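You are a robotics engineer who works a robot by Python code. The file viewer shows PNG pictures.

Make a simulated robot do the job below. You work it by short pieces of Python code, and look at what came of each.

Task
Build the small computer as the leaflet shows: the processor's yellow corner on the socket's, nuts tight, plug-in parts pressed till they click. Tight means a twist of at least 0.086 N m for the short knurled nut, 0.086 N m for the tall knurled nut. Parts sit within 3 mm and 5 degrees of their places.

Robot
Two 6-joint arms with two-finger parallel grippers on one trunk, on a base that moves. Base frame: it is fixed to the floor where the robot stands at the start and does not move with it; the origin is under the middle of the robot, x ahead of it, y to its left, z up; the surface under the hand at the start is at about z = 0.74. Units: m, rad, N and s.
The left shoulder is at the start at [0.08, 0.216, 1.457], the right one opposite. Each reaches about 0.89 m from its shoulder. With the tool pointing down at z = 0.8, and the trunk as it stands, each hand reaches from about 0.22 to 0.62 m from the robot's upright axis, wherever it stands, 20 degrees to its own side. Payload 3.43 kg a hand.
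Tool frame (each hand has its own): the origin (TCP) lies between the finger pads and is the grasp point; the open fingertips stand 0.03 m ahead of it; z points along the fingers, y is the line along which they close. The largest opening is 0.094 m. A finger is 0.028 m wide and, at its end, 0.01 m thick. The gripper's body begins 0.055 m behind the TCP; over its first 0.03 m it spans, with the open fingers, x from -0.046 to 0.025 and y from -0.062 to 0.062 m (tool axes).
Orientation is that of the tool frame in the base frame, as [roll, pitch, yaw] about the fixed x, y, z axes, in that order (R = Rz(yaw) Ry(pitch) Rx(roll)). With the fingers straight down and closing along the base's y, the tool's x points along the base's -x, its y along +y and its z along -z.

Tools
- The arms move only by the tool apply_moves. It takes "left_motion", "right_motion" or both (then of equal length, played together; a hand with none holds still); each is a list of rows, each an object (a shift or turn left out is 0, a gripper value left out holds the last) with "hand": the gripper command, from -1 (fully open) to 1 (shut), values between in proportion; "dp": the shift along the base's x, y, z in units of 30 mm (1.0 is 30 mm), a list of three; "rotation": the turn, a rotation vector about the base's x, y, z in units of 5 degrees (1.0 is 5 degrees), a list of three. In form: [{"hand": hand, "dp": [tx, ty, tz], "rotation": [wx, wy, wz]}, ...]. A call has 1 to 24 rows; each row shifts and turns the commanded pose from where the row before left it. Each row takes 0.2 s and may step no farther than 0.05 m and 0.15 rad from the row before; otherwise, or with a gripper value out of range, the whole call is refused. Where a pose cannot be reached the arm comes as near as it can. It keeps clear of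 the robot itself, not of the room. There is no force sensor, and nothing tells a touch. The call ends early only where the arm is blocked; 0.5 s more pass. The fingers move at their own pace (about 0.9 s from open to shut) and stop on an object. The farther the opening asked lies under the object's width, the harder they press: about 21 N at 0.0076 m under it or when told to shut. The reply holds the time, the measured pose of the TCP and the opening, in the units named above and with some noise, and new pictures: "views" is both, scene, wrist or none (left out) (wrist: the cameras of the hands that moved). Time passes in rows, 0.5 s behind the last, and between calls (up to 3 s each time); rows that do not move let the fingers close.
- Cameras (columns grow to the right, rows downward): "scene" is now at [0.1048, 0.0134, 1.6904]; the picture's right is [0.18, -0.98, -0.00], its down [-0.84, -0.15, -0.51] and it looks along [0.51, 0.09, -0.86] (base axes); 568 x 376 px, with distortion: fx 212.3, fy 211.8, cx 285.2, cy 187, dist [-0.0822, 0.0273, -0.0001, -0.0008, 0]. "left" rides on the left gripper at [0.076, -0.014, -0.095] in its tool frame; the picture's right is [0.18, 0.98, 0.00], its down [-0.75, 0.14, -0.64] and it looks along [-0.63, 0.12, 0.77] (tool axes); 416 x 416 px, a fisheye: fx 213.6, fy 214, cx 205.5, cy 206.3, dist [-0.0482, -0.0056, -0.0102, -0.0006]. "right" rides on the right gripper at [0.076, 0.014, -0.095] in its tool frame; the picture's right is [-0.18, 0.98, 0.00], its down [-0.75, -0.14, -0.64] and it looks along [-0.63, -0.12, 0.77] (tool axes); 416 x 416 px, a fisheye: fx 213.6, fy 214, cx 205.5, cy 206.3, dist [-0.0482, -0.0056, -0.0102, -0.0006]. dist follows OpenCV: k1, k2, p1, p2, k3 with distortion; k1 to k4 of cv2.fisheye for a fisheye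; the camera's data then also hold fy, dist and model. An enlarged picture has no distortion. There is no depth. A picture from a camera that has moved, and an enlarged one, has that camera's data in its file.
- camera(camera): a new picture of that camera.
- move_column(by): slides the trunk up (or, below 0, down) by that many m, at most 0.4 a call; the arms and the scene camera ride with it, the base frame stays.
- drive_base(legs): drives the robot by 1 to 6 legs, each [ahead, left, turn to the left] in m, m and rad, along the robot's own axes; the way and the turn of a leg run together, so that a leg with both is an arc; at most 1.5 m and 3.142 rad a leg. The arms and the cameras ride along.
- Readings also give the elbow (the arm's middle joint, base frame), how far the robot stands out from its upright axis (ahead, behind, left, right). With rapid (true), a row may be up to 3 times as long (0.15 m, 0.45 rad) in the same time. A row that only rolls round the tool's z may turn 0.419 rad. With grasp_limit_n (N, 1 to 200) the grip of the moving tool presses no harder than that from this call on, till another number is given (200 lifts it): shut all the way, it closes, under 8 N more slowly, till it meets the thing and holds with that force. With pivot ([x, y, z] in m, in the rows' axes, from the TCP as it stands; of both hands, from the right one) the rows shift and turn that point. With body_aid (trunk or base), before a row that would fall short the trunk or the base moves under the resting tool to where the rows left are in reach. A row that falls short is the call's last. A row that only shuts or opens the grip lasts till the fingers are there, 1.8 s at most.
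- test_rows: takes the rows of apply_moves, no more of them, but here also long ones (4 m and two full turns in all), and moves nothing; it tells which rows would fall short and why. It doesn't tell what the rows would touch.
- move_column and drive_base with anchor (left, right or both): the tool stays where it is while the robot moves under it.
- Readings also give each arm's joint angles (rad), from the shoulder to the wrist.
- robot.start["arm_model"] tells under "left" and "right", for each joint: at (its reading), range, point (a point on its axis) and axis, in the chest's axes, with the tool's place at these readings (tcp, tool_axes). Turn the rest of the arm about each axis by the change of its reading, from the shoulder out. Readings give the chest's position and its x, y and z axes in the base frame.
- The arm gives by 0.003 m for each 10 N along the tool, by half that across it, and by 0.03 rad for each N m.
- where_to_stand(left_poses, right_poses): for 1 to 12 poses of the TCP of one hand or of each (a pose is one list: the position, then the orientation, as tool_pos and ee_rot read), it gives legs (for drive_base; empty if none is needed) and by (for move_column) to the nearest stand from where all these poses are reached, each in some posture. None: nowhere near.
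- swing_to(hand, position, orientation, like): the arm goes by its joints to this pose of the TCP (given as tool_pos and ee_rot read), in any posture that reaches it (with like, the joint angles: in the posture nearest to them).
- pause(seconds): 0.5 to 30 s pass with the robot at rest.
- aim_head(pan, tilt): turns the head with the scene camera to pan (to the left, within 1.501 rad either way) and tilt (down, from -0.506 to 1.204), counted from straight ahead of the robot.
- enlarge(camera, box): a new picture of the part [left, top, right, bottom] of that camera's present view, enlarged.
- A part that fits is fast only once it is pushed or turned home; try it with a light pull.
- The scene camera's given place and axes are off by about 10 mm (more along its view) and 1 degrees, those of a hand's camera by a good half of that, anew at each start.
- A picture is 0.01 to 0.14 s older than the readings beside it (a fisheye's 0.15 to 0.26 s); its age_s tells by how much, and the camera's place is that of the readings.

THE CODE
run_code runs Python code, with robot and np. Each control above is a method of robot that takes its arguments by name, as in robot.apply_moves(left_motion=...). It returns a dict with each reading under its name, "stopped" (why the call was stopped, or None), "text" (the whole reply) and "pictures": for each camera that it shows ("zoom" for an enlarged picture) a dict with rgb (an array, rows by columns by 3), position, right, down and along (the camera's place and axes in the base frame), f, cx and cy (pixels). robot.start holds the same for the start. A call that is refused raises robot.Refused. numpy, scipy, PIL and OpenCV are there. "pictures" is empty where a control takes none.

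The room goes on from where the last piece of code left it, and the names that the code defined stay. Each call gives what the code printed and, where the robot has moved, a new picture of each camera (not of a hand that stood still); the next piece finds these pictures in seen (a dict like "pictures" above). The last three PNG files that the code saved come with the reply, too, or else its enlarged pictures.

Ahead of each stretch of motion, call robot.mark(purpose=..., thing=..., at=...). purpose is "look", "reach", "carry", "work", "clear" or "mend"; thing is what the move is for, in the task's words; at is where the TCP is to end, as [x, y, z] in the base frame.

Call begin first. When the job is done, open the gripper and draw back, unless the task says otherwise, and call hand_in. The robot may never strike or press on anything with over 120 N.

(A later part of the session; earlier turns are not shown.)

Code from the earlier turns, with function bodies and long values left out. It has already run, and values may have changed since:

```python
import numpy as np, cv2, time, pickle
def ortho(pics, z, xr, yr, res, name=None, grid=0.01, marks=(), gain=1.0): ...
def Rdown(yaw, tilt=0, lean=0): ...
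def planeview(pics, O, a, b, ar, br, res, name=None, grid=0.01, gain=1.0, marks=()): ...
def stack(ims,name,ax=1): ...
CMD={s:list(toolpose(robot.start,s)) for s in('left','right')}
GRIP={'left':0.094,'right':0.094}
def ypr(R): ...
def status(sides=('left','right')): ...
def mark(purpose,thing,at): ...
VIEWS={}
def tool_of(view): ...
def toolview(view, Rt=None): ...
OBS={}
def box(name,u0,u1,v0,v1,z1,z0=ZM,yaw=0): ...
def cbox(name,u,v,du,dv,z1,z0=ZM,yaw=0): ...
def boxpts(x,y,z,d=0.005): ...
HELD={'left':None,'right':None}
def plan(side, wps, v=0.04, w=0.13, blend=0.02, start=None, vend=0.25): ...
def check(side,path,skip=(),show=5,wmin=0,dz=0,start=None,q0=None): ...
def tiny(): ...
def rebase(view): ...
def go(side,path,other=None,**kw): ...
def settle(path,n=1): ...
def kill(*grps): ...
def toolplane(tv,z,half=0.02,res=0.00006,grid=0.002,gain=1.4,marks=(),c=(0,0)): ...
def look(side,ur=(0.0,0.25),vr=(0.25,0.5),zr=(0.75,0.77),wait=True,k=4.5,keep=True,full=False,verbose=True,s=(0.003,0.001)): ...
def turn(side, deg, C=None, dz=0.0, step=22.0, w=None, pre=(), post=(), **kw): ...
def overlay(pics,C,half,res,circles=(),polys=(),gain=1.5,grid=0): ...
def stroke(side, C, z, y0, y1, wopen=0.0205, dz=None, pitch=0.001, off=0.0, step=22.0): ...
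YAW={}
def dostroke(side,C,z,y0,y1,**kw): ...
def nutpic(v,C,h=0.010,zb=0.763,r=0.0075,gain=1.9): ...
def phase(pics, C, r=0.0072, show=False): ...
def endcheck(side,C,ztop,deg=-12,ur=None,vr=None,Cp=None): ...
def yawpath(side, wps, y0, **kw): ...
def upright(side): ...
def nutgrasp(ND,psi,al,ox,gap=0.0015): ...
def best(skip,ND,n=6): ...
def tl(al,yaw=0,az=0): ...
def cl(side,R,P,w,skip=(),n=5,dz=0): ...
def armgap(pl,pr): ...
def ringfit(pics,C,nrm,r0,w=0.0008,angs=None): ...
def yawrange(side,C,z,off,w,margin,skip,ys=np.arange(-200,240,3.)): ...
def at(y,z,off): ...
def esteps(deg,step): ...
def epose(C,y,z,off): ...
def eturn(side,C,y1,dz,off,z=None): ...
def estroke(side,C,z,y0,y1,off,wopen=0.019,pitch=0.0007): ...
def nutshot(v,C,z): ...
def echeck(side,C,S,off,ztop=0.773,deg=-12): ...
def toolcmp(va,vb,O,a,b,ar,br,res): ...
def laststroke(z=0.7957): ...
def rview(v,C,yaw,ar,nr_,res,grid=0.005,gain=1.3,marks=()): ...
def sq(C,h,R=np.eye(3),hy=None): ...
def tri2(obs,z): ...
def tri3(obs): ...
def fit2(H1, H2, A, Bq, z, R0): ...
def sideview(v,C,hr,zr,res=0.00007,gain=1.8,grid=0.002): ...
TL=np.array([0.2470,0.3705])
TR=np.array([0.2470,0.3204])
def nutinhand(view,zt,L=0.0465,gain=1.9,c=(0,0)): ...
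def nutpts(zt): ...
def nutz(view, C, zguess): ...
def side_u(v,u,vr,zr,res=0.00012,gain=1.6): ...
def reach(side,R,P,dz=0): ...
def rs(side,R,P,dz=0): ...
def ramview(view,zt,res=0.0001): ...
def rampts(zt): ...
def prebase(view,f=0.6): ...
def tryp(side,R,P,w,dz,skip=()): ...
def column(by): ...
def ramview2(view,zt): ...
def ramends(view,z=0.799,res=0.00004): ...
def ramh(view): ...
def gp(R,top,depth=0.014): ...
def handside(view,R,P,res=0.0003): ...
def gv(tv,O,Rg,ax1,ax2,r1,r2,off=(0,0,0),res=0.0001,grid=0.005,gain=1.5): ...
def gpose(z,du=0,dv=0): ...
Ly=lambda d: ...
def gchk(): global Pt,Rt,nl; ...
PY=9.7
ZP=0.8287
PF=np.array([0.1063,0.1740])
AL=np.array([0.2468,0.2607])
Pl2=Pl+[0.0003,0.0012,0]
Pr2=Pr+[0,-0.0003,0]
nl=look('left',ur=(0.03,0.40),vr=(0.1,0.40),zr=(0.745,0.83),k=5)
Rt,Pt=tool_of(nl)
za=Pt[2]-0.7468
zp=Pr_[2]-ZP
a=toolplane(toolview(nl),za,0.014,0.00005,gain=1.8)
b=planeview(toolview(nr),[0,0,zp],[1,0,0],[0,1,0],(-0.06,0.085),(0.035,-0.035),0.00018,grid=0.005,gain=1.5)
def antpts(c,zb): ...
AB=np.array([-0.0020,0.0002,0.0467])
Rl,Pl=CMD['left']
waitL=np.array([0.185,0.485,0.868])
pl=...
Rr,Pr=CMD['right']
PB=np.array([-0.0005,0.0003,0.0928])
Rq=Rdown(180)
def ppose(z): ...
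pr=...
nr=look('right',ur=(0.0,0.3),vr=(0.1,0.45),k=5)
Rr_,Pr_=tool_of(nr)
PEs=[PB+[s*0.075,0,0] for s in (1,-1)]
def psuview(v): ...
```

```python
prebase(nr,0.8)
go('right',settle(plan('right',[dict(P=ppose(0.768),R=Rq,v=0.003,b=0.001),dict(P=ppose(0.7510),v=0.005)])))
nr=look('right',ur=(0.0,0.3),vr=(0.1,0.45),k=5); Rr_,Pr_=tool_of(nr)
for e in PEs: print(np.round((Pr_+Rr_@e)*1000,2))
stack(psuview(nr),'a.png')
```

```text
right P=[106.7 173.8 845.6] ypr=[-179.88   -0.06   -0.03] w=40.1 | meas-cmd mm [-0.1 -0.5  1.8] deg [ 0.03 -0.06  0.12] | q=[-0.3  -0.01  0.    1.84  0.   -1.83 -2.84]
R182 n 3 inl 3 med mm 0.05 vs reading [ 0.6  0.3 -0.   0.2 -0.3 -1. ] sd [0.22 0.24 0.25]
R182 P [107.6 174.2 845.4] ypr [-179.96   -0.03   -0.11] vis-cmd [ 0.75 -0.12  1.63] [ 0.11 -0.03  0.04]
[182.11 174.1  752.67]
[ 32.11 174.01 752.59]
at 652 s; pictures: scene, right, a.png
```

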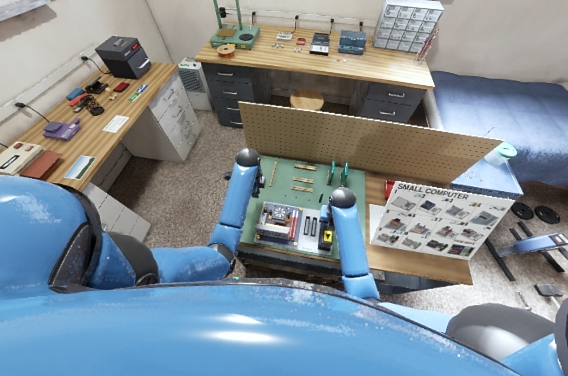

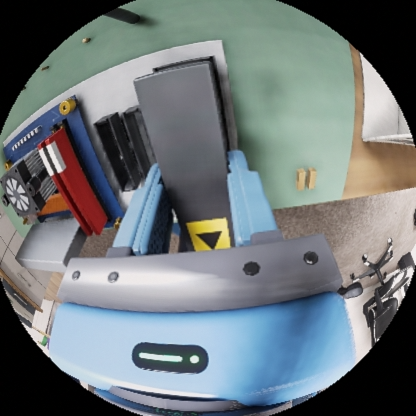

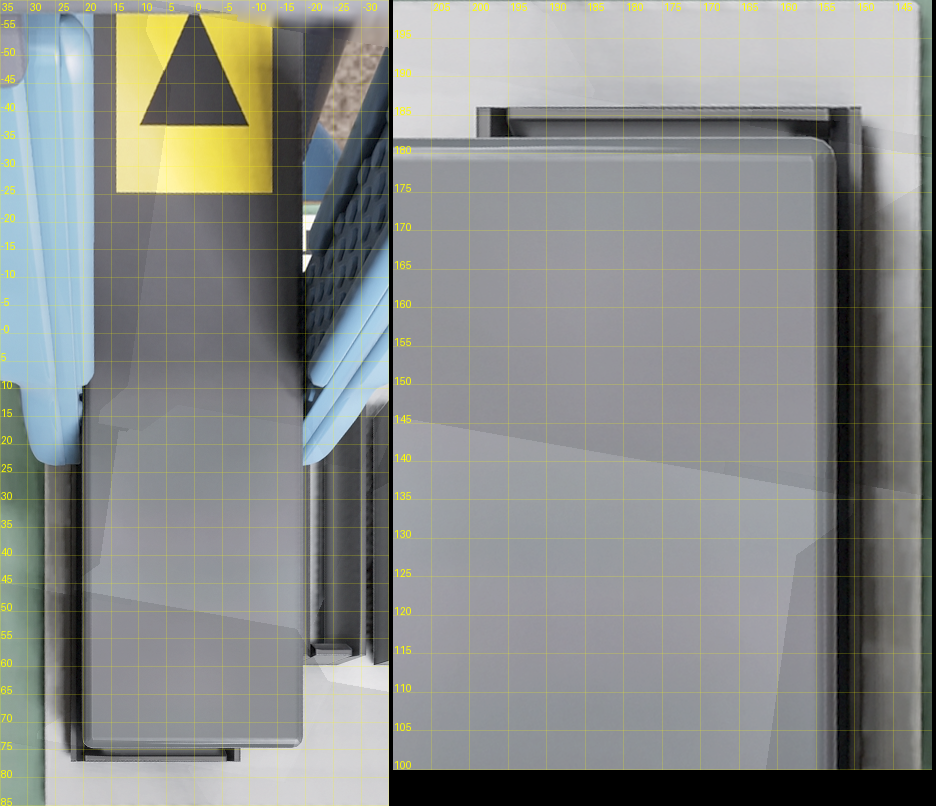

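```python
cbox('psu',0.107,0.174,0.150,0.040,0.8347)
ims=[ortho(VIEWS[v],0.8465,(0.335,0.43),(0.10,0.19),0.00018,gain=1.3,grid=0.005) for v in ('R176','R169','R146','R139','L164','L168')]
stack([np.concatenate(ims[i:i+3],1) for i in (0,3)],'a.png',0)
```

```text
at 652 s; pictures: a.png
```

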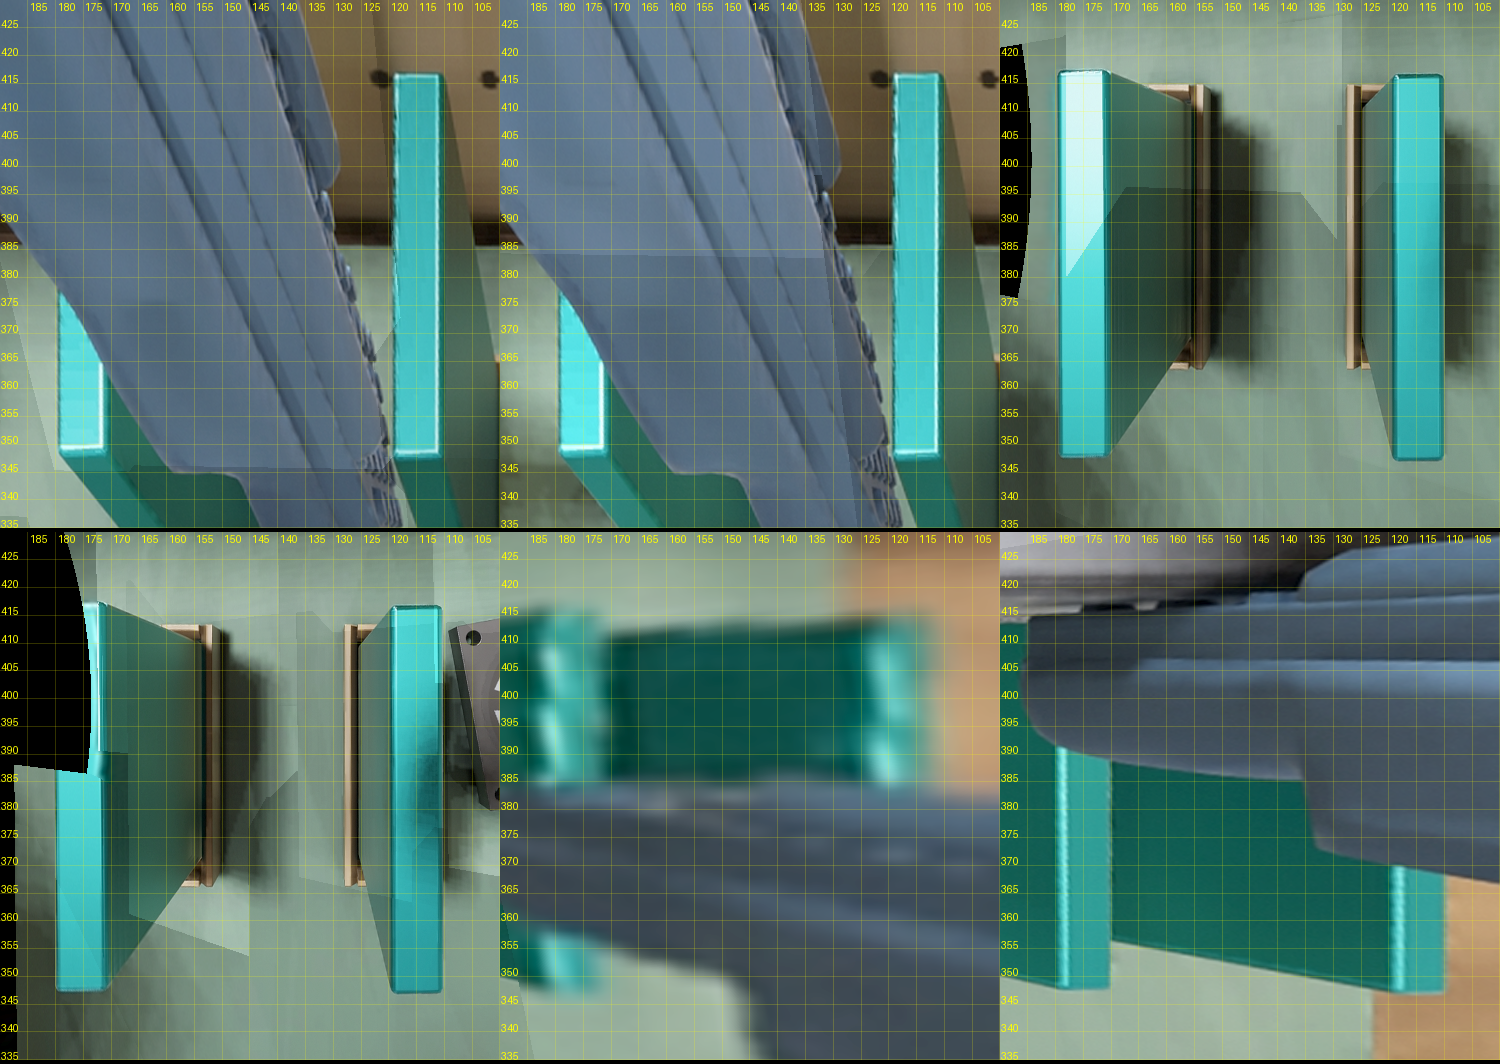

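```python
DL=np.array([0.3825,0.1748]); DR=np.array([0.3819,0.11475]); ZD=0.8465
cbox('drvL',*DL,0.0696,0.0093,ZD); cbox('drvR',*DR,0.0696,0.0093,ZD)
HELD['right']=None; TD=22; RD_=Rdown(0,TD)
def dgrasp(D): return gp(RD_,[D[0]-0.003,D[1],ZD],0.016)
R0,P0=CMD['right']; Pn=P0+[0,0,0.0015]
sv=(CMD['right'],GRIP['right']); CMD['right']=[R0,Pn]; GRIP['right']=0.054
dg=dgrasp(DL); print(dg)
pr=plan('right',[dict(P=Pn+[0,0,0.034],R=Rdown(177),v=0.02,b=0.012),dict(P=[0.19,0.172,0.893],R=Rdown(120,0),w=0.04,b=0.0),dict(P=[0.28,0.174,0.898],R=tl(10,60,0),w=0.03,b=0.0),dict(P=dg+[-0.016,0,0.034],R=tl(21,4,0),w=0.028,b=0.01),dict(P=dg,R=RD_,v=0.014)],w=0.147)
m=check('right',pr,show=5)
g=armgap([(CMD['left'][1],CMD['left'][0],0.011)],pr)
CMD['right'],GRIP['right']=sv
tiny()
```

```text
[0.3735 0.1748 0.8613]
rows 27 unreached [] q end [-0.2   0.54  0.    1.08 -0.08 -1.24  0.21] min q4 1.08 min q6 -1.94
 clear: ['f+/psu 6.3@1', 'f-/psu 6.9@1', 'f+/drvL 8.9@24', 'f-/drvL 9.1@25', 'f-/drvR 26.7@26']
arm gap 199 mm at row 6
at 652 s; pictures: t.png
```

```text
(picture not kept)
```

```python
sv=(CMD['right'],GRIP['right']); CMD['right']=[R0,Pn]; GRIP['right']=0.054
pre=dg-RD_[:,2]*0.026
pr=plan('right',[dict(P=Pn+[0,0,0.034],R=Rdown(168),v=0.025,b=0.012),dict(P=[0.19,0.172,0.893],R=Rdown(115,0),w=0.04,b=0.0),dict(P=[0.28,0.174,0.897],R=tl(10,60,0),w=0.03,b=0.0),dict(P=pre,R=RD_,w=0.028)],w=0.149)
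m=check('right',pr,show=5)
CMD['right'],GRIP['right']=sv
tiny()
```

```text
rows 24 unreached [] q end [-0.2   0.5   0.    1.21 -0.08 -1.34  0.21] min q4 1.21 min q6 -1.94
 clear: ['f+/psu 5.1@1', 'f-/psu 5.7@1', 'f+/drvL 10.4@21', 'f-/drvL 11.0@23', 'f-/drvR 30.7@20']
at 652 s; pictures: t.png
```

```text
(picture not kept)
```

```python
mark('clear','power supply',Pn+[0,0,0.034])
go('right',[(Pn,R0,0.056)])
mark('reach','left drive',dg)
go('right',pr); YAW['right']=0
nr=look('right',ur=(0.2,0.46),vr=(0.05,0.40),zr=(0.745,0.85),k=5); Rr_,Pr_=tool_of(nr)
a=ortho(VIEWS[nr],ZD,(0.335,0.43),(0.15,0.20),0.00012,gain=1.3,grid=0.005)
b=planeview(VIEWS[nr],[0.3477,0,0],[0,0,1],[0,1,0],(0.855,0.74),(0.195,0.155),0.00015,grid=0.005,gain=1.4)
stack([a,b],'a.png')
```

```text
right P=[106.6 173.7 845.8] ypr=[-179.88   -0.06   -0.03] w=56.3 | meas-cmd mm [-0.2 -0.6  0.5] deg [ 0.03 -0.06  0.12] | q=[-0.3  -0.01  0.    1.84  0.   -1.83 -2.84]
right P=[363.4 175.1 885.7] ypr=[ 0.15 22.12  0.09] w=28.6 | meas-cmd mm [-0.4  0.3  0.3] deg [ 0.08 -0.12  0.18] | q=[-0.2   0.49  0.    1.23 -0.08 -1.34  0.2 ]
R183 n 0 inl 0 med mm 0.00 vs reading [-0.  0.  0. -0. -0. -0.] sd [0.6 0.6 0.6]
R183 P [363.  174.9 884.9] ypr [ 0.28 22.16 -0.01] vis-cmd [-0.81  0.07 -0.56] [-0.01 -0.16  0.28]
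at 658 s; pictures: scene, right, a.png
```

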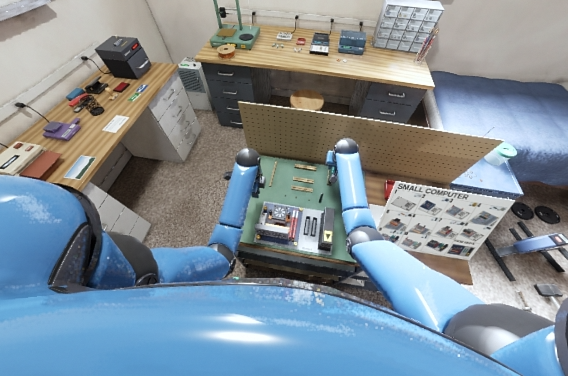

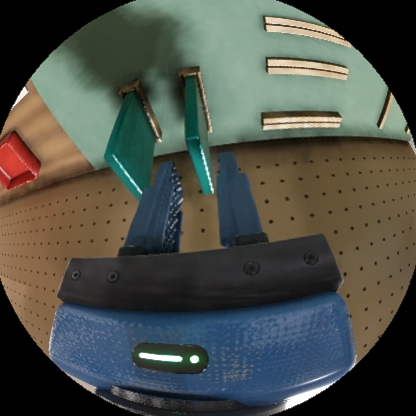

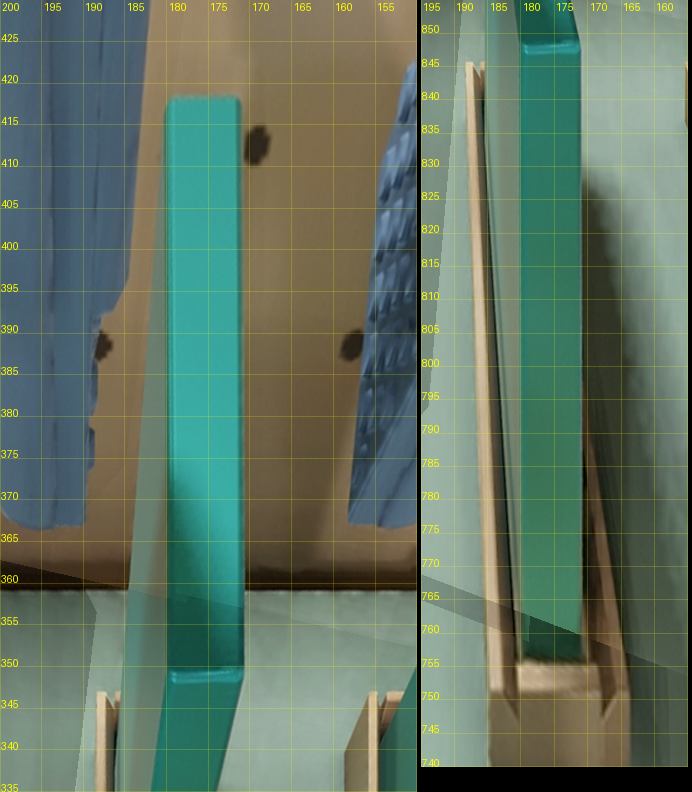

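```python
import inspect
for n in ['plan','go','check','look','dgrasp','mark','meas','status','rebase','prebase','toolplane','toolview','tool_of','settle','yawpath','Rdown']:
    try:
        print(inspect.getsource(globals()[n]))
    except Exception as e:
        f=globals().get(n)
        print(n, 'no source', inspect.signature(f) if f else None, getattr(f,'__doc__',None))
print(CMD, GRIP, HELD.keys())
tiny()
```

```text
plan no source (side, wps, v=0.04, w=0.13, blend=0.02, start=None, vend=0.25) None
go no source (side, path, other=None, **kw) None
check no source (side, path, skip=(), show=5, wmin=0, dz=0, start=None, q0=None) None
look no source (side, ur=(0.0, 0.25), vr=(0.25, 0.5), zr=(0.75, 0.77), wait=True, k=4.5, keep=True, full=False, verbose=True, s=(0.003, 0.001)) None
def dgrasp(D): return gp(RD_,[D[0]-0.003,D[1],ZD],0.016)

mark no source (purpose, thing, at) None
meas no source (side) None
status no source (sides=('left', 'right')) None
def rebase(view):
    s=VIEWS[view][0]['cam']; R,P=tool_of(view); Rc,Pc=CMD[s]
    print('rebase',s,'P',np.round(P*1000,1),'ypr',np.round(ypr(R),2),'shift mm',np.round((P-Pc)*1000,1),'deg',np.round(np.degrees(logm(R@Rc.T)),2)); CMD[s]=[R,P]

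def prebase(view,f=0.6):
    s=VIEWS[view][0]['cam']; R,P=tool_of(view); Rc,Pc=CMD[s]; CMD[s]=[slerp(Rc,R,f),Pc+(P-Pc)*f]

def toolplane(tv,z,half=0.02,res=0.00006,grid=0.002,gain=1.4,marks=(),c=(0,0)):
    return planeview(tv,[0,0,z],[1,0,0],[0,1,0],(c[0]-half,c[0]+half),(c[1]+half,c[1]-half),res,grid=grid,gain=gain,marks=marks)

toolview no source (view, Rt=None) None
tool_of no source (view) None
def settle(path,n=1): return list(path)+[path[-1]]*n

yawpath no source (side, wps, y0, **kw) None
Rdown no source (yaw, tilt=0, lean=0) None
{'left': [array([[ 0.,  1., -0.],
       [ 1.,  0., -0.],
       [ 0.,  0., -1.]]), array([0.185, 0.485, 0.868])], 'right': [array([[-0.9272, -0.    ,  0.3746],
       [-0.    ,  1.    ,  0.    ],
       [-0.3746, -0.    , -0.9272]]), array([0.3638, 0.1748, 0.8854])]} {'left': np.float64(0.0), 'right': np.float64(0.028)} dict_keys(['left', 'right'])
at 658 s; pictures: t.png
```

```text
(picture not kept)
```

```python
import types
status()
p=robot.camera(camera='scene')['pictures']['scene']; q=robot.camera(camera='right')['pictures']['right']
from PIL import Image
a=Image.fromarray(p['rgb']).resize((1136,752),Image.LANCZOS); b=Image.fromarray(q['rgb']).resize((752,752),Image.LANCZOS)
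im=Image.new('RGB',(1888,752)); im.paste(a,(0,0)); im.paste(b,(1136,0)); im.save('a.png')
```

```text
left P=[183.  483.3 868.3] ypr=[-89.64  -0.06  -0.03] w=10.3 | meas-cmd mm [-2.  -1.7  0.3] deg [0.06 0.03 0.36] | q=[-0.04  0.17  0.    1.7   0.   -1.87 -1.53]
right P=[363.6 175.2 885.3] ypr=[ 0.2  22.12 -0.03] w=28.6 | meas-cmd mm [-0.2  0.4 -0.1] deg [-0.03 -0.12  0.19] | q=[-0.2   0.5   0.    1.22 -0.08 -1.34  0.2 ]
at 658 s; pictures: a.png
```

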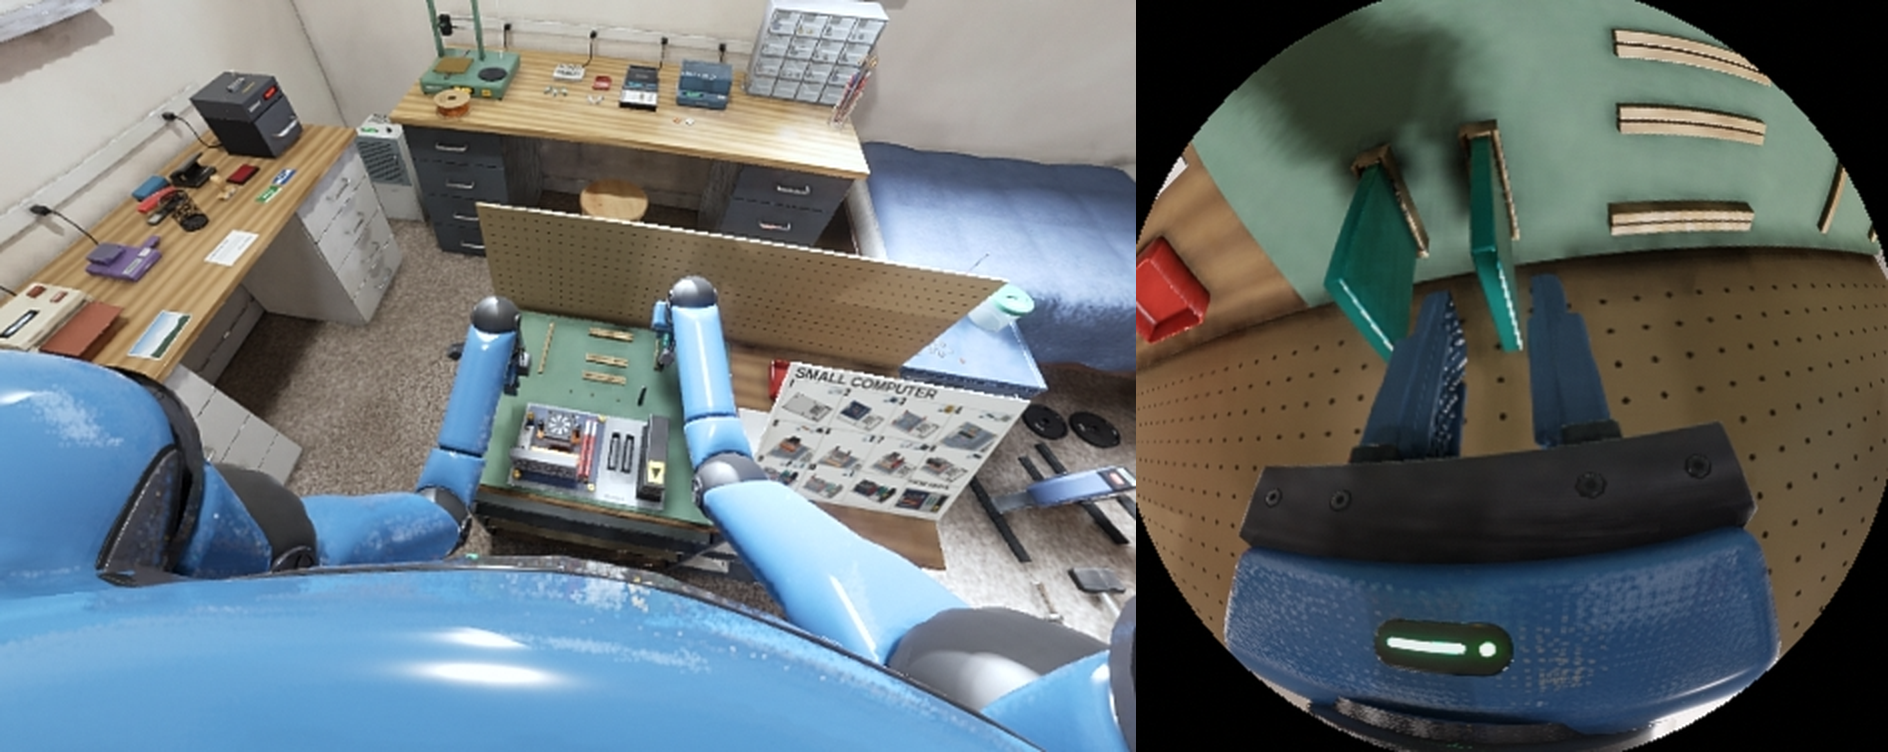

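```python
r=robot.enlarge(camera='scene',box=[385,222,475,262])['pictures']['zoom']
print(r['rgb'].shape)
Image.fromarray(r['rgb']).resize((1800,int(1800*r['rgb'].shape[0]/r['rgb'].shape[1])),Image.LANCZOS).save('a.png')
r=robot.enlarge(camera='scene',box=[245,195,345,260])['pictures']['zoom']
Image.fromarray(r['rgb']).resize((1400,int(1400*r['rgb'].shape[0]/r['rgb'].shape[1])),Image.LANCZOS).save('b.png')
import os
print([f for f in os.listdir('.') if 'leaf' in f.lower() or f.startswith('L')][:30])
```

```text
(377, 568, 3)
[]
at 658 s; pictures: a.png, b.png
```

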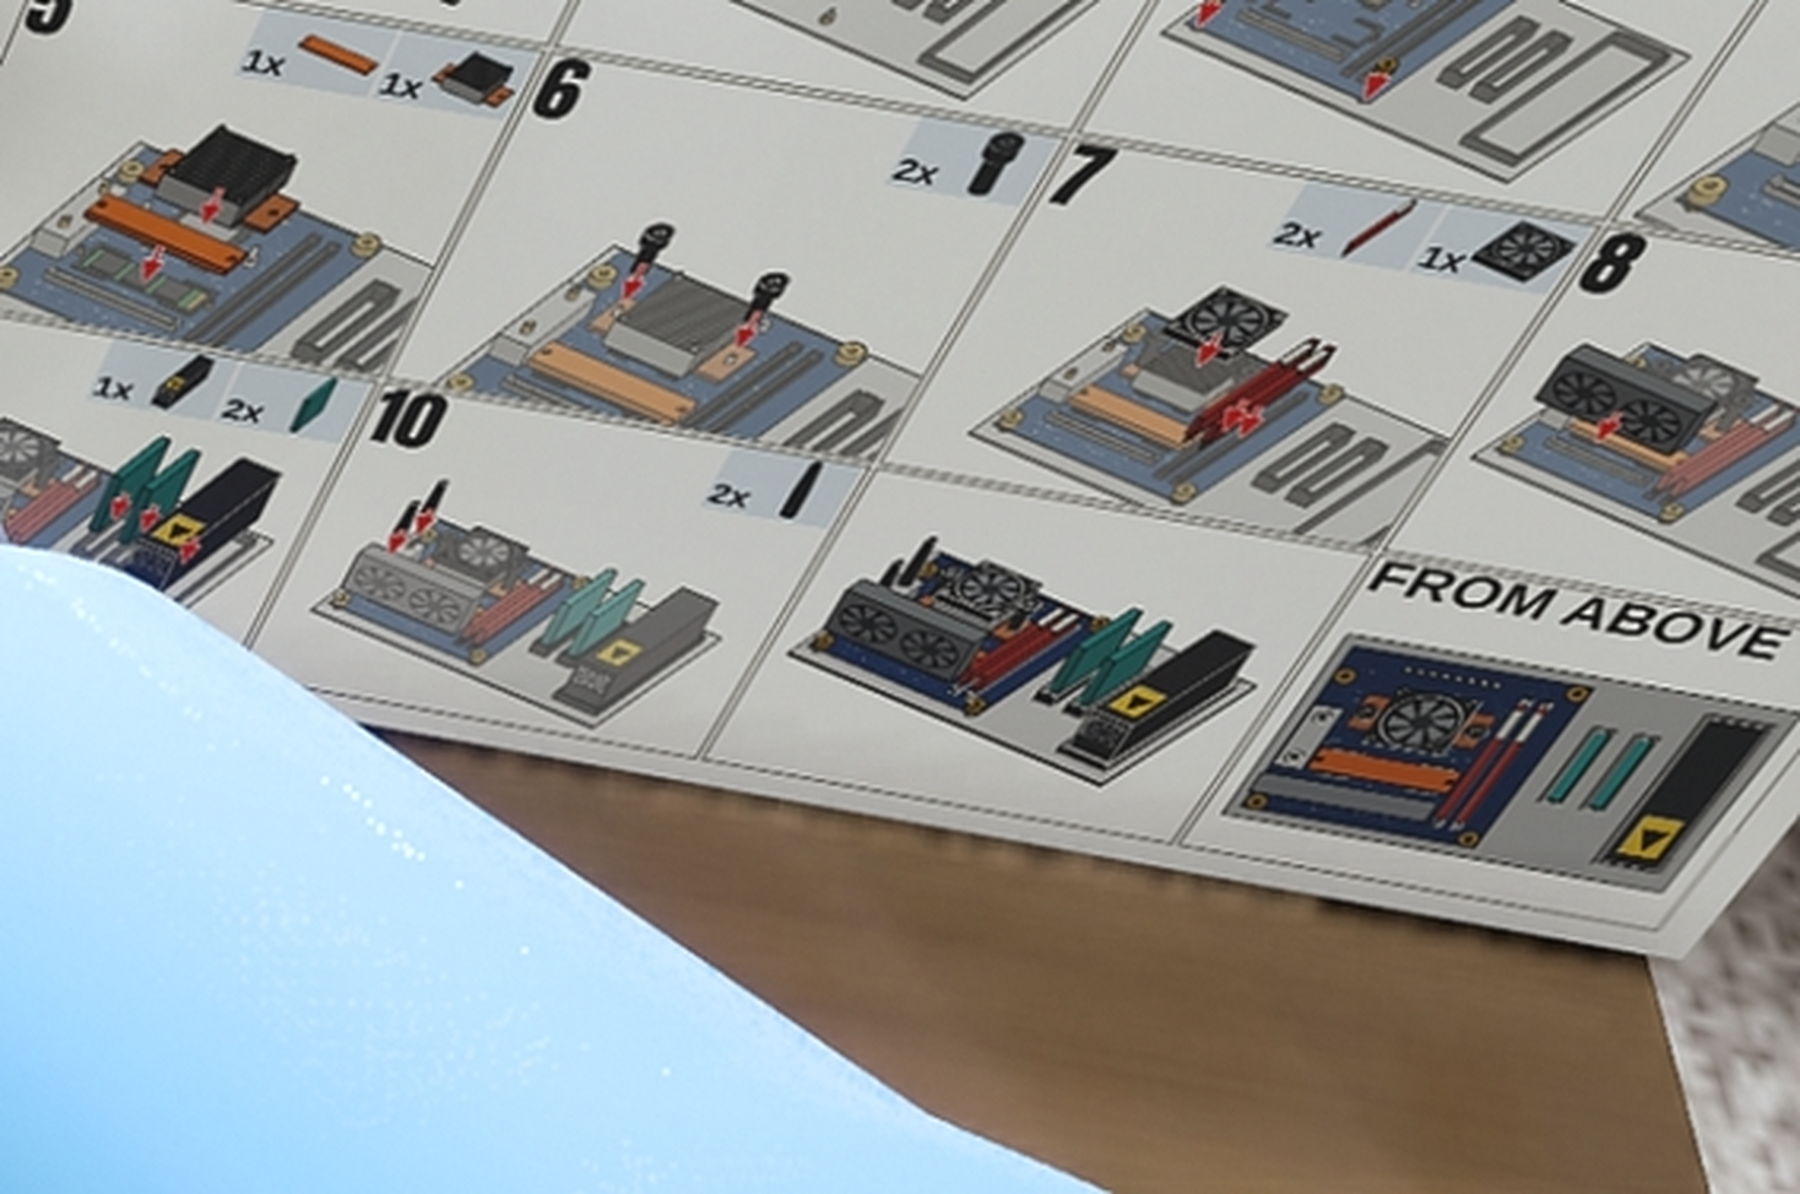

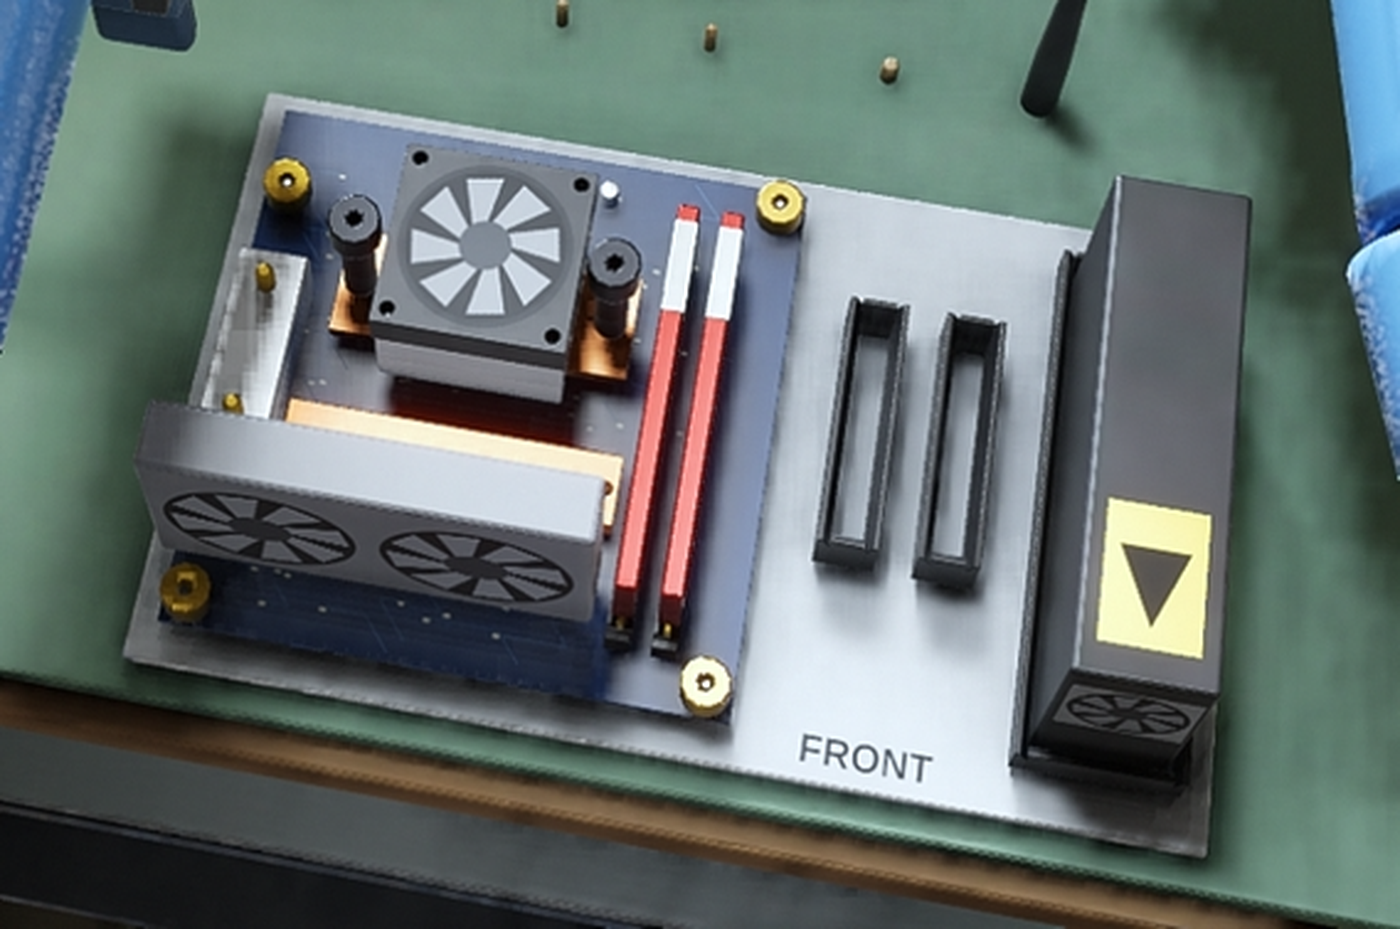

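```python
dg=np.array(dgrasp(DL))+[0.0005,0.0002,0]
print(dg, list(OBS.keys()) if isinstance(OBS,dict) else len(OBS))
pth=plan('right',[dict(P=dg,R=RD_,w=0.028,v=0.012)],v=0.012)
print(len(pth),[np.round(p[0]*1000,1).tolist() for p in pth], pth[0][2])
print(check('right',pth))
tiny()
```

```text
[0.374  0.175  0.8613] ['table', 'peg', 'leaf1', 'leaf2', 'leaf3', 'drvR', 'restR', 'restL', 'antR', 'blk1', 'blk2', 'blk3', 'tray', 'board', 'io', 'post1', 'post2', 'slotR', 'slotL', 'slotG', 'hsL', 'hsR', 'caps', 'pinL', 'pinR', 'nBL', 'rail1', 'rail2', 'nFL', 'frL', 'frR', 'frP', 'nBR', 'drvL', 'nFR', 'blk4', 'ssdfL', 'ssdfR', 'ssd', 'cpu', 'cover', 'hs', 'hstab', 'hp0', 'hp1', 'hp2', 'hp3', 'tnR', 'tnL', 'rrF', 'rrB', 'ram1', 'ram2', 'fan', 'rrG', 'gpu', 'pegL', 'pegT0', 'pegT1', 'psu']
5 [[365.3, 174.8, 881.9], [368.0, 174.9, 875.6], [371.0, 174.9, 868.4], [373.0, 175.0, 863.7], [374.0, 175.0, 861.3]] 0.028
rows 5 unreached [] q end [-0.2   0.54  0.    1.08 -0.08 -1.24  0.21] min q4 1.08 min q6 -1.33
 clear: ['f-/drvL 9.2@4', 'f+/drvL 9.4@1', 'f-/drvR 26.9@4', 'rail/drvL 59.1@4', 'f+/drvR 69.5@2']
0.00915000000000002
at 658 s; pictures: t.png
```

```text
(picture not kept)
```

```python
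mark('reach','drive',dg)
pth2=list(pth)+[(dg,RD_,0.028),(dg,RD_,0.0)]
go('right',pth2)
status(('right',))
nr=look('right',ur=(0.2,0.45),vr=(0.1,0.4),zr=(0.745,0.77))
print(nr)
q=VIEWS[nr][0]
Image.fromarray(robot.camera(camera='right')['pictures']['right']['rgb']).resize((1100,1100),Image.LANCZOS).save('a.png')
```

```text
right P=[374.2 175.4 862. ] ypr=[ 0.2  22.12  0.09] w=8.9 | meas-cmd mm [0.2 0.4 0.7] deg [ 0.08 -0.12  0.24] | q=[-0.2   0.53  0.    1.09 -0.08 -1.24  0.21]
right P=[374.2 175.4 862. ] ypr=[ 0.2  22.12  0.09] w=8.9 | meas-cmd mm [0.2 0.4 0.7] deg [ 0.08 -0.12  0.24] | q=[-0.2   0.53  0.    1.09 -0.08 -1.24  0.21]
R184 n 0 inl 0 med mm 0.00 vs reading [-0.  0.  0. -0.  0. -0.] sd [0.6 0.6 0.6]
R184 P [372.8 175.1 861.7] ypr [ 0.22 22.17  0.08] vis-cmd [-1.16  0.14  0.4 ] [ 0.07 -0.17  0.25]
R184
at 661 s; pictures: scene, right, a.png
```

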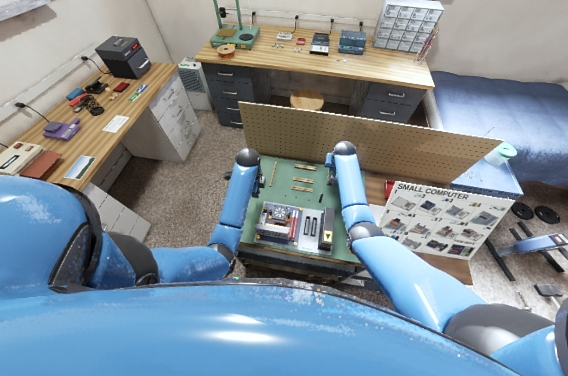

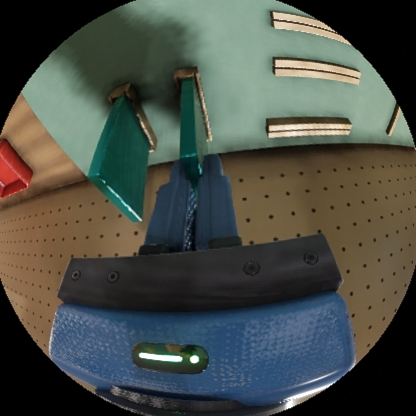

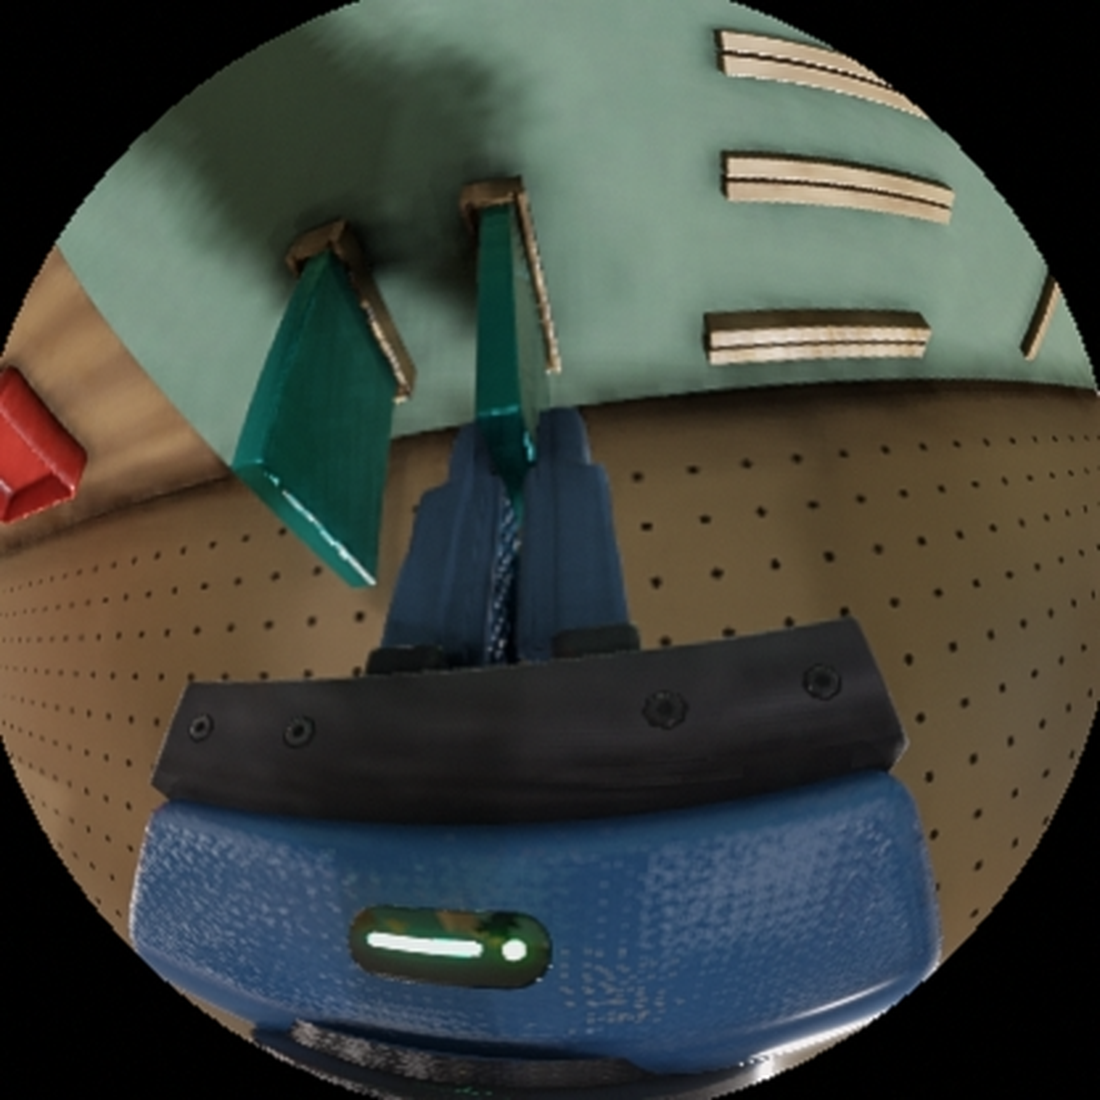

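```python
R0,P0=tool_of(nr); print(P0,ypr(R0))
V=VIEWS[nr]
# near end face plane u=const and top plane
un=DL[0]-0.0348
i1=planeview(V,[un,0,0],[0,1,0],[0,0,1],(0.190,0.160),(0.856,0.740),0.00012,grid=0.005,gain=1.8)
i2=planeview(V,[0,0,ZD],[0,1,0],[1,0,0],(0.190,0.160),(0.44,0.324),0.00012,grid=0.005,gain=1.8)
i3=planeview(V,[0,0.1751+0.00465,0],[1,0,0],[0,0,1],(0.33,0.43),(0.856,0.740),0.00012,grid=0.005,gain=1.8)
stack([i1,i2,i3],'a.png')
print(HELD)
```

```text
0.0075, -0.0053,  0.0467],
       [-0.0075, -0.0016,  0.0167],
       [-0.0075, -0.0016,  0.0204],
       [-0.0075, -0.0016,  0.0242],
       [-0.0075, -0.0016,  0.0279],
       [-0.0075, -0.0016,  0.0317],
       [-0.0075, -0.0016,  0.0354],
       [-0.0075, -0.0016,  0.0392],
       [-0.0075, -0.0016,  0.043 ],
       [-0.0075, -0.0016,  0.0467],
       [-0.0075,  0.002 ,  0.0167],
       [-0.0075,  0.002 ,  0.0204],
       [-0.0075,  0.002 ,  0.0242],
       [-0.0075,  0.002 ,  0.0279],
       [-0.0075,  0.002 ,  0.0317],
       [-0.0075,  0.002 ,  0.0354],
       [-0.0075,  0.002 ,  0.0392],
       [-0.0075,  0.002 ,  0.043 ],
       [-0.0075,  0.002 ,  0.0467],
       [-0.0075,  0.0057,  0.0167],
       [-0.0075,  0.0057,  0.0204],
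       [-0.0075,  0.0057,  0.0242],
       [-0.0075,  0.0057,  0.0279],
       [-0.0075,  0.0057,  0.0317],
       [-0.0075,  0.0057,  0.0354],
       [-0.0075,  0.0057,  0.0392],
       [-0.0075,  0.0057,  0.043 ],
       [-0.0075,  0.0057,  0.0467],
       [-0.0038, -0.0053,  0.0167],
       [-0.0038, -0.0053,  0.0204],
       [-0.0038, -0.0053,  0.0242],
       [-0.0038, -0.0053,  0.0279],
       [-0.0038, -0.0053,  0.0317],
       [-0.0038, -0.0053,  0.0354],
       [-0.0038, -0.0053,  0.0392],
       [-0.0038, -0.0053,  0.043 ],
       [-0.0038, -0.0053,  0.0467],
       [-0.0038, -0.0016,  0.0167],
       [-0.0038, -0.0016,  0.0467],
       [-0.0038,  0.002 ,  0.0167],
       [-0.0038,  0.002 ,  0.0467],
       [-0.0038,  0.0057,  0.0167],
       [-0.0038,  0.0057,  0.0204],
       [-0.0038,  0.0057,  0.0242],
       [-0.0038,  0.0057,  0.0279],
       [-0.0038,  0.0057,  0.0317],
       [-0.0038,  0.0057,  0.0354],
       [-0.0038,  0.0057,  0.0392],
       [-0.0038,  0.0057,  0.043 ],
       [-0.0038,  0.0057,  0.0467],
       [-0.0002, -0.0053,  0.0167],
       [-0.0002, -0.0053,  0.0204],
       [-0.0002, -0.0053,  0.0242],
       [-0.0002, -0.0053,  0.0279],
       [-0.0002, -0.0053,  0.0317],
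       [-0.0002, -0.0053,  0.0354],
       [-0.0002, -0.0053,  0.0392],
       [-0.0002, -0.0053,  0.043 ],
       [-0.0002, -0.0053,  0.0467],
       [-0.0002, -0.0016,  0.0167],
       [-0.0002, -0.0016,  0.0467],
       [-0.0002,  0.002 ,  0.0167],
       [-0.0002,  0.002 ,  0.0467],
       [-0.0002,  0.0057,  0.0167],
       [-0.0002,  0.0057,  0.0204],
       [-0.0002,  0.0057,  0.0242],
       [-0.0002,  0.0057,  0.0279],
       [-0.0002,  0.0057,  0.0317],
       [-0.0002,  0.0057,  0.0354],
       [-0.0002,  0.0057,  0.0392],
       [-0.0002,  0.0057,  0.043 ],
       [-0.0002,  0.0057,  0.0467],
       [ 0.0035, -0.0053,  0.0167],
       [ 0.0035, -0.0053,  0.0204],
       [ 0.0035, -0.0053,  0.0242],
       [ 0.0035, -0.0053,  0.0279],
       [ 0.0035, -0.0053,  0.0317],
       [ 0.0035, -0.0053,  0.0354],
       [ 0.0035, -0.0053,  0.0392],
       [ 0.0035, -0.0053,  0.043 ],
       [ 0.0035, -0.0053,  0.0467],
       [ 0.0035, -0.0016,  0.0167],
       [ 0.0035, -0.0016,  0.0204],
       [ 0.0035, -0.0016,  0.0242],
       [ 0.0035, -0.0016,  0.0279],
       [ 0.0035, -0.0016,  0.0317],
       [ 0.0035, -0.0016,  0.0354],
       [ 0.0035, -0.0016,  0.0392],
       [ 0.0035, -0.0016,  0.043 ],
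       [ 0.0035, -0.0016,  0.0467],
       [ 0.0035,  0.002 ,  0.0167],
       [ 0.0035,  0.002 ,  0.0204],
       [ 0.0035,  0.002 ,  0.0242],
       [ 0.0035,  0.002 ,  0.0279],
       [ 0.0035,  0.002 ,  0.0317],
       [ 0.0035,  0.002 ,  0.0354],
       [ 0.0035,  0.002 ,  0.0392],
       [ 0.0035,  0.002 ,  0.043 ],
       [ 0.0035,  0.002 ,  0.0467],
       [ 0.0035,  0.0057,  0.0167],
       [ 0.0035,  0.0057,  0.0204],
       [ 0.0035,  0.0057,  0.0242],
       [ 0.0035,  0.0057,  0.0279],
       [ 0.0035,  0.0057,  0.0317],
       [ 0.0035,  0.0057,  0.0354],
       [ 0.0035,  0.0057,  0.0392],
       [ 0.0035,  0.0057,  0.043 ],
       [ 0.0035,  0.0057,  0.0467],
       [-0.006 , -0.0038, -0.0333],
       [-0.006 , -0.0038, -0.0295],
       [-0.006 , -0.0038, -0.0256],
       [-0.006 , -0.0038, -0.0218],
       [-0.006 , -0.0038, -0.0179],
       [-0.006 , -0.0038, -0.0141],
       [-0.006 , -0.0038, -0.0102],
       [-0.006 , -0.0038, -0.0064],
       [-0.006 , -0.0038, -0.0025],
       [-0.006 , -0.0038,  0.0013],
       [-0.006 , -0.0038,  0.0052],
       [-0.006 , -0.0038,  0.009 ],
       [-0.006 , -0.0038,  0.0129],
       [-0.006 , -0.0038,  0.0167],
       [-0.006 ,  0.0002, -0.0333],
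       [-0.006 ,  0.0002, -0.0295],
       [-0.006 ,  0.0002, -0.0256],
       [-0.006 ,  0.0002, -0.0218],
       [-0.006 ,  0.0002, -0.0179],
       [-0.006 ,  0.0002, -0.0141],
       [-0.006 ,  0.0002, -0.0102],
       [-0.006 ,  0.0002, -0.0064],
       [-0.006 ,  0.0002, -0.0025],
       [-0.006 ,  0.0002,  0.0013],
       [-0.006 ,  0.0002,  0.0052],
       [-0.006 ,  0.0002,  0.009 ],
       [-0.006 ,  0.0002,  0.0129],
       [-0.006 ,  0.0002,  0.0167],
       [-0.006 ,  0.0042, -0.0333],
       [-0.006 ,  0.0042, -0.0295],
       [-0.006 ,  0.0042, -0.0256],
       [-0.006 ,  0.0042, -0.0218],
       [-0.006 ,  0.0042, -0.0179],
       [-0.006 ,  0.0042, -0.0141],
       [-0.006 ,  0.0042, -0.0102],
       [-0.006 ,  0.0042, -0.0064],
       [-0.006 ,  0.0042, -0.0025],
       [-0.006 ,  0.0042,  0.0013],
       [-0.006 ,  0.0042,  0.0052],
       [-0.006 ,  0.0042,  0.009 ],
       [-0.006 ,  0.0042,  0.0129],
       [-0.006 ,  0.0042,  0.0167],
       [-0.002 , -0.0038, -0.0333],
       [-0.002 , -0.0038, -0.0295],
       [-0.002 , -0.0038, -0.0256],
       [-0.002 , -0.0038, -0.0218],
       [-0.002 , -0.0038, -0.0179],
       [-0.002 , -0.0038, -0.0141],
       [-0.002 , -0.0038, -0.0102],
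       [-0.002 , -0.0038, -0.0064],
       [-0.002 , -0.0038, -0.0025],
       [-0.002 , -0.0038,  0.0013],
       [-0.002 , -0.0038,  0.0052],
       [-0.002 , -0.0038,  0.009 ],
       [-0.002 , -0.0038,  0.0129],
       [-0.002 , -0.0038,  0.0167],
       [-0.002 ,  0.0002, -0.0333],
       [-0.002 ,  0.0002,  0.0167],
       [-0.002 ,  0.0042, -0.0333],
       [-0.002 ,  0.0042, -0.0295],
       [-0.002 ,  0.0042, -0.0256],
       [-0.002 ,  0.0042, -0.0218],
       [-0.002 ,  0.0042, -0.0179],
       [-0.002 ,  0.0042, -0.0141],
       [-0.002 ,  0.0042, -0.0102],
       [-0.002 ,  0.0042, -0.0064],
       [-0.002 ,  0.0042, -0.0025],
       [-0.002 ,  0.0042,  0.0013],
       [-0.002 ,  0.0042,  0.0052],
       [-0.002 ,  0.0042,  0.009 ],
       [-0.002 ,  0.0042,  0.0129],
       [-0.002 ,  0.0042,  0.0167],
       [ 0.002 , -0.0038, -0.0333],
       [ 0.002 , -0.0038, -0.0295],
       [ 0.002 , -0.0038, -0.0256],
       [ 0.002 , -0.0038, -0.0218],
       [ 0.002 , -0.0038, -0.0179],
       [ 0.002 , -0.0038, -0.0141],
       [ 0.002 , -0.0038, -0.0102],
       [ 0.002 , -0.0038, -0.0064],
       [ 0.002 , -0.0038, -0.0025],
       [ 0.002 , -0.0038,  0.0013],
       [ 0.002 , -0.0038,  0.0052],
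       [ 0.002 , -0.0038,  0.009 ],
       [ 0.002 , -0.0038,  0.0129],
       [ 0.002 , -0.0038,  0.0167],
       [ 0.002 ,  0.0002, -0.0333],
       [ 0.002 ,  0.0002, -0.0295],
       [ 0.002 ,  0.0002, -0.0256],
       [ 0.002 ,  0.0002, -0.0218],
       [ 0.002 ,  0.0002, -0.0179],
       [ 0.002 ,  0.0002, -0.0141],
       [ 0.002 ,  0.0002, -0.0102],
       [ 0.002 ,  0.0002, -0.0064],
       [ 0.002 ,  0.0002, -0.0025],
       [ 0.002 ,  0.0002,  0.0013],
       [ 0.002 ,  0.0002,  0.0052],
       [ 0.002 ,  0.0002,  0.009 ],
       [ 0.002 ,  0.0002,  0.0129],
       [ 0.002 ,  0.0002,  0.0167],
       [ 0.002 ,  0.0042, -0.0333],
       [ 0.002 ,  0.0042, -0.0295],
       [ 0.002 ,  0.0042, -0.0256],
       [ 0.002 ,  0.0042, -0.0218],
       [ 0.002 ,  0.0042, -0.0179],
       [ 0.002 ,  0.0042, -0.0141],
       [ 0.002 ,  0.0042, -0.0102],
       [ 0.002 ,  0.0042, -0.0064],
       [ 0.002 ,  0.0042, -0.0025],
       [ 0.002 ,  0.0042,  0.0013],
       [ 0.002 ,  0.0042,  0.0052],
       [ 0.002 ,  0.0042,  0.009 ],
       [ 0.002 ,  0.0042,  0.0129],
       [ 0.002 ,  0.0042,  0.0167]]), 'right': None}
at 661 s; pictures: none, as the robot has not moved
```

```python
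print(type(i1), getattr(i1,'size',None), getattr(i1,'shape',None), getattr(i3,'shape',None))
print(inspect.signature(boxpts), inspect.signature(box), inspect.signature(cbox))
print(OBS['drvL'])
def hst(ims,name):
    ims=[Image.fromarray(i) if isinstance(i,np.ndarray) else i for i in ims]
    W_=sum(i.width for i in ims)+6*(len(ims)-1); H_=max(i.height for i in ims)
    o=Image.new('RGB',(W_,H_)); x=0
    for i in ims: o.paste(i,(x,0)); x+=i.width+6
    if W_>1980: o=o.resize((1980,int(H_*1980/W_)),Image.LANCZOS)
    o.save(name)
hst([i1,i2,i3],'a1.png')
print(P0,ypr(R0))
```

```text
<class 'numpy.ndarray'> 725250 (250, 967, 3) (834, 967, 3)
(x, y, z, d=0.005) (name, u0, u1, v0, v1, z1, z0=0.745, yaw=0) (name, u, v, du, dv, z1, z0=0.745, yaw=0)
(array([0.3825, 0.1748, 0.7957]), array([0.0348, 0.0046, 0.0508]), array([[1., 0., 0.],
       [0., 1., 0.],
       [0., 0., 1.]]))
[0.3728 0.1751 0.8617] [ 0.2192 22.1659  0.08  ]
at 661 s; pictures: a1.png
```

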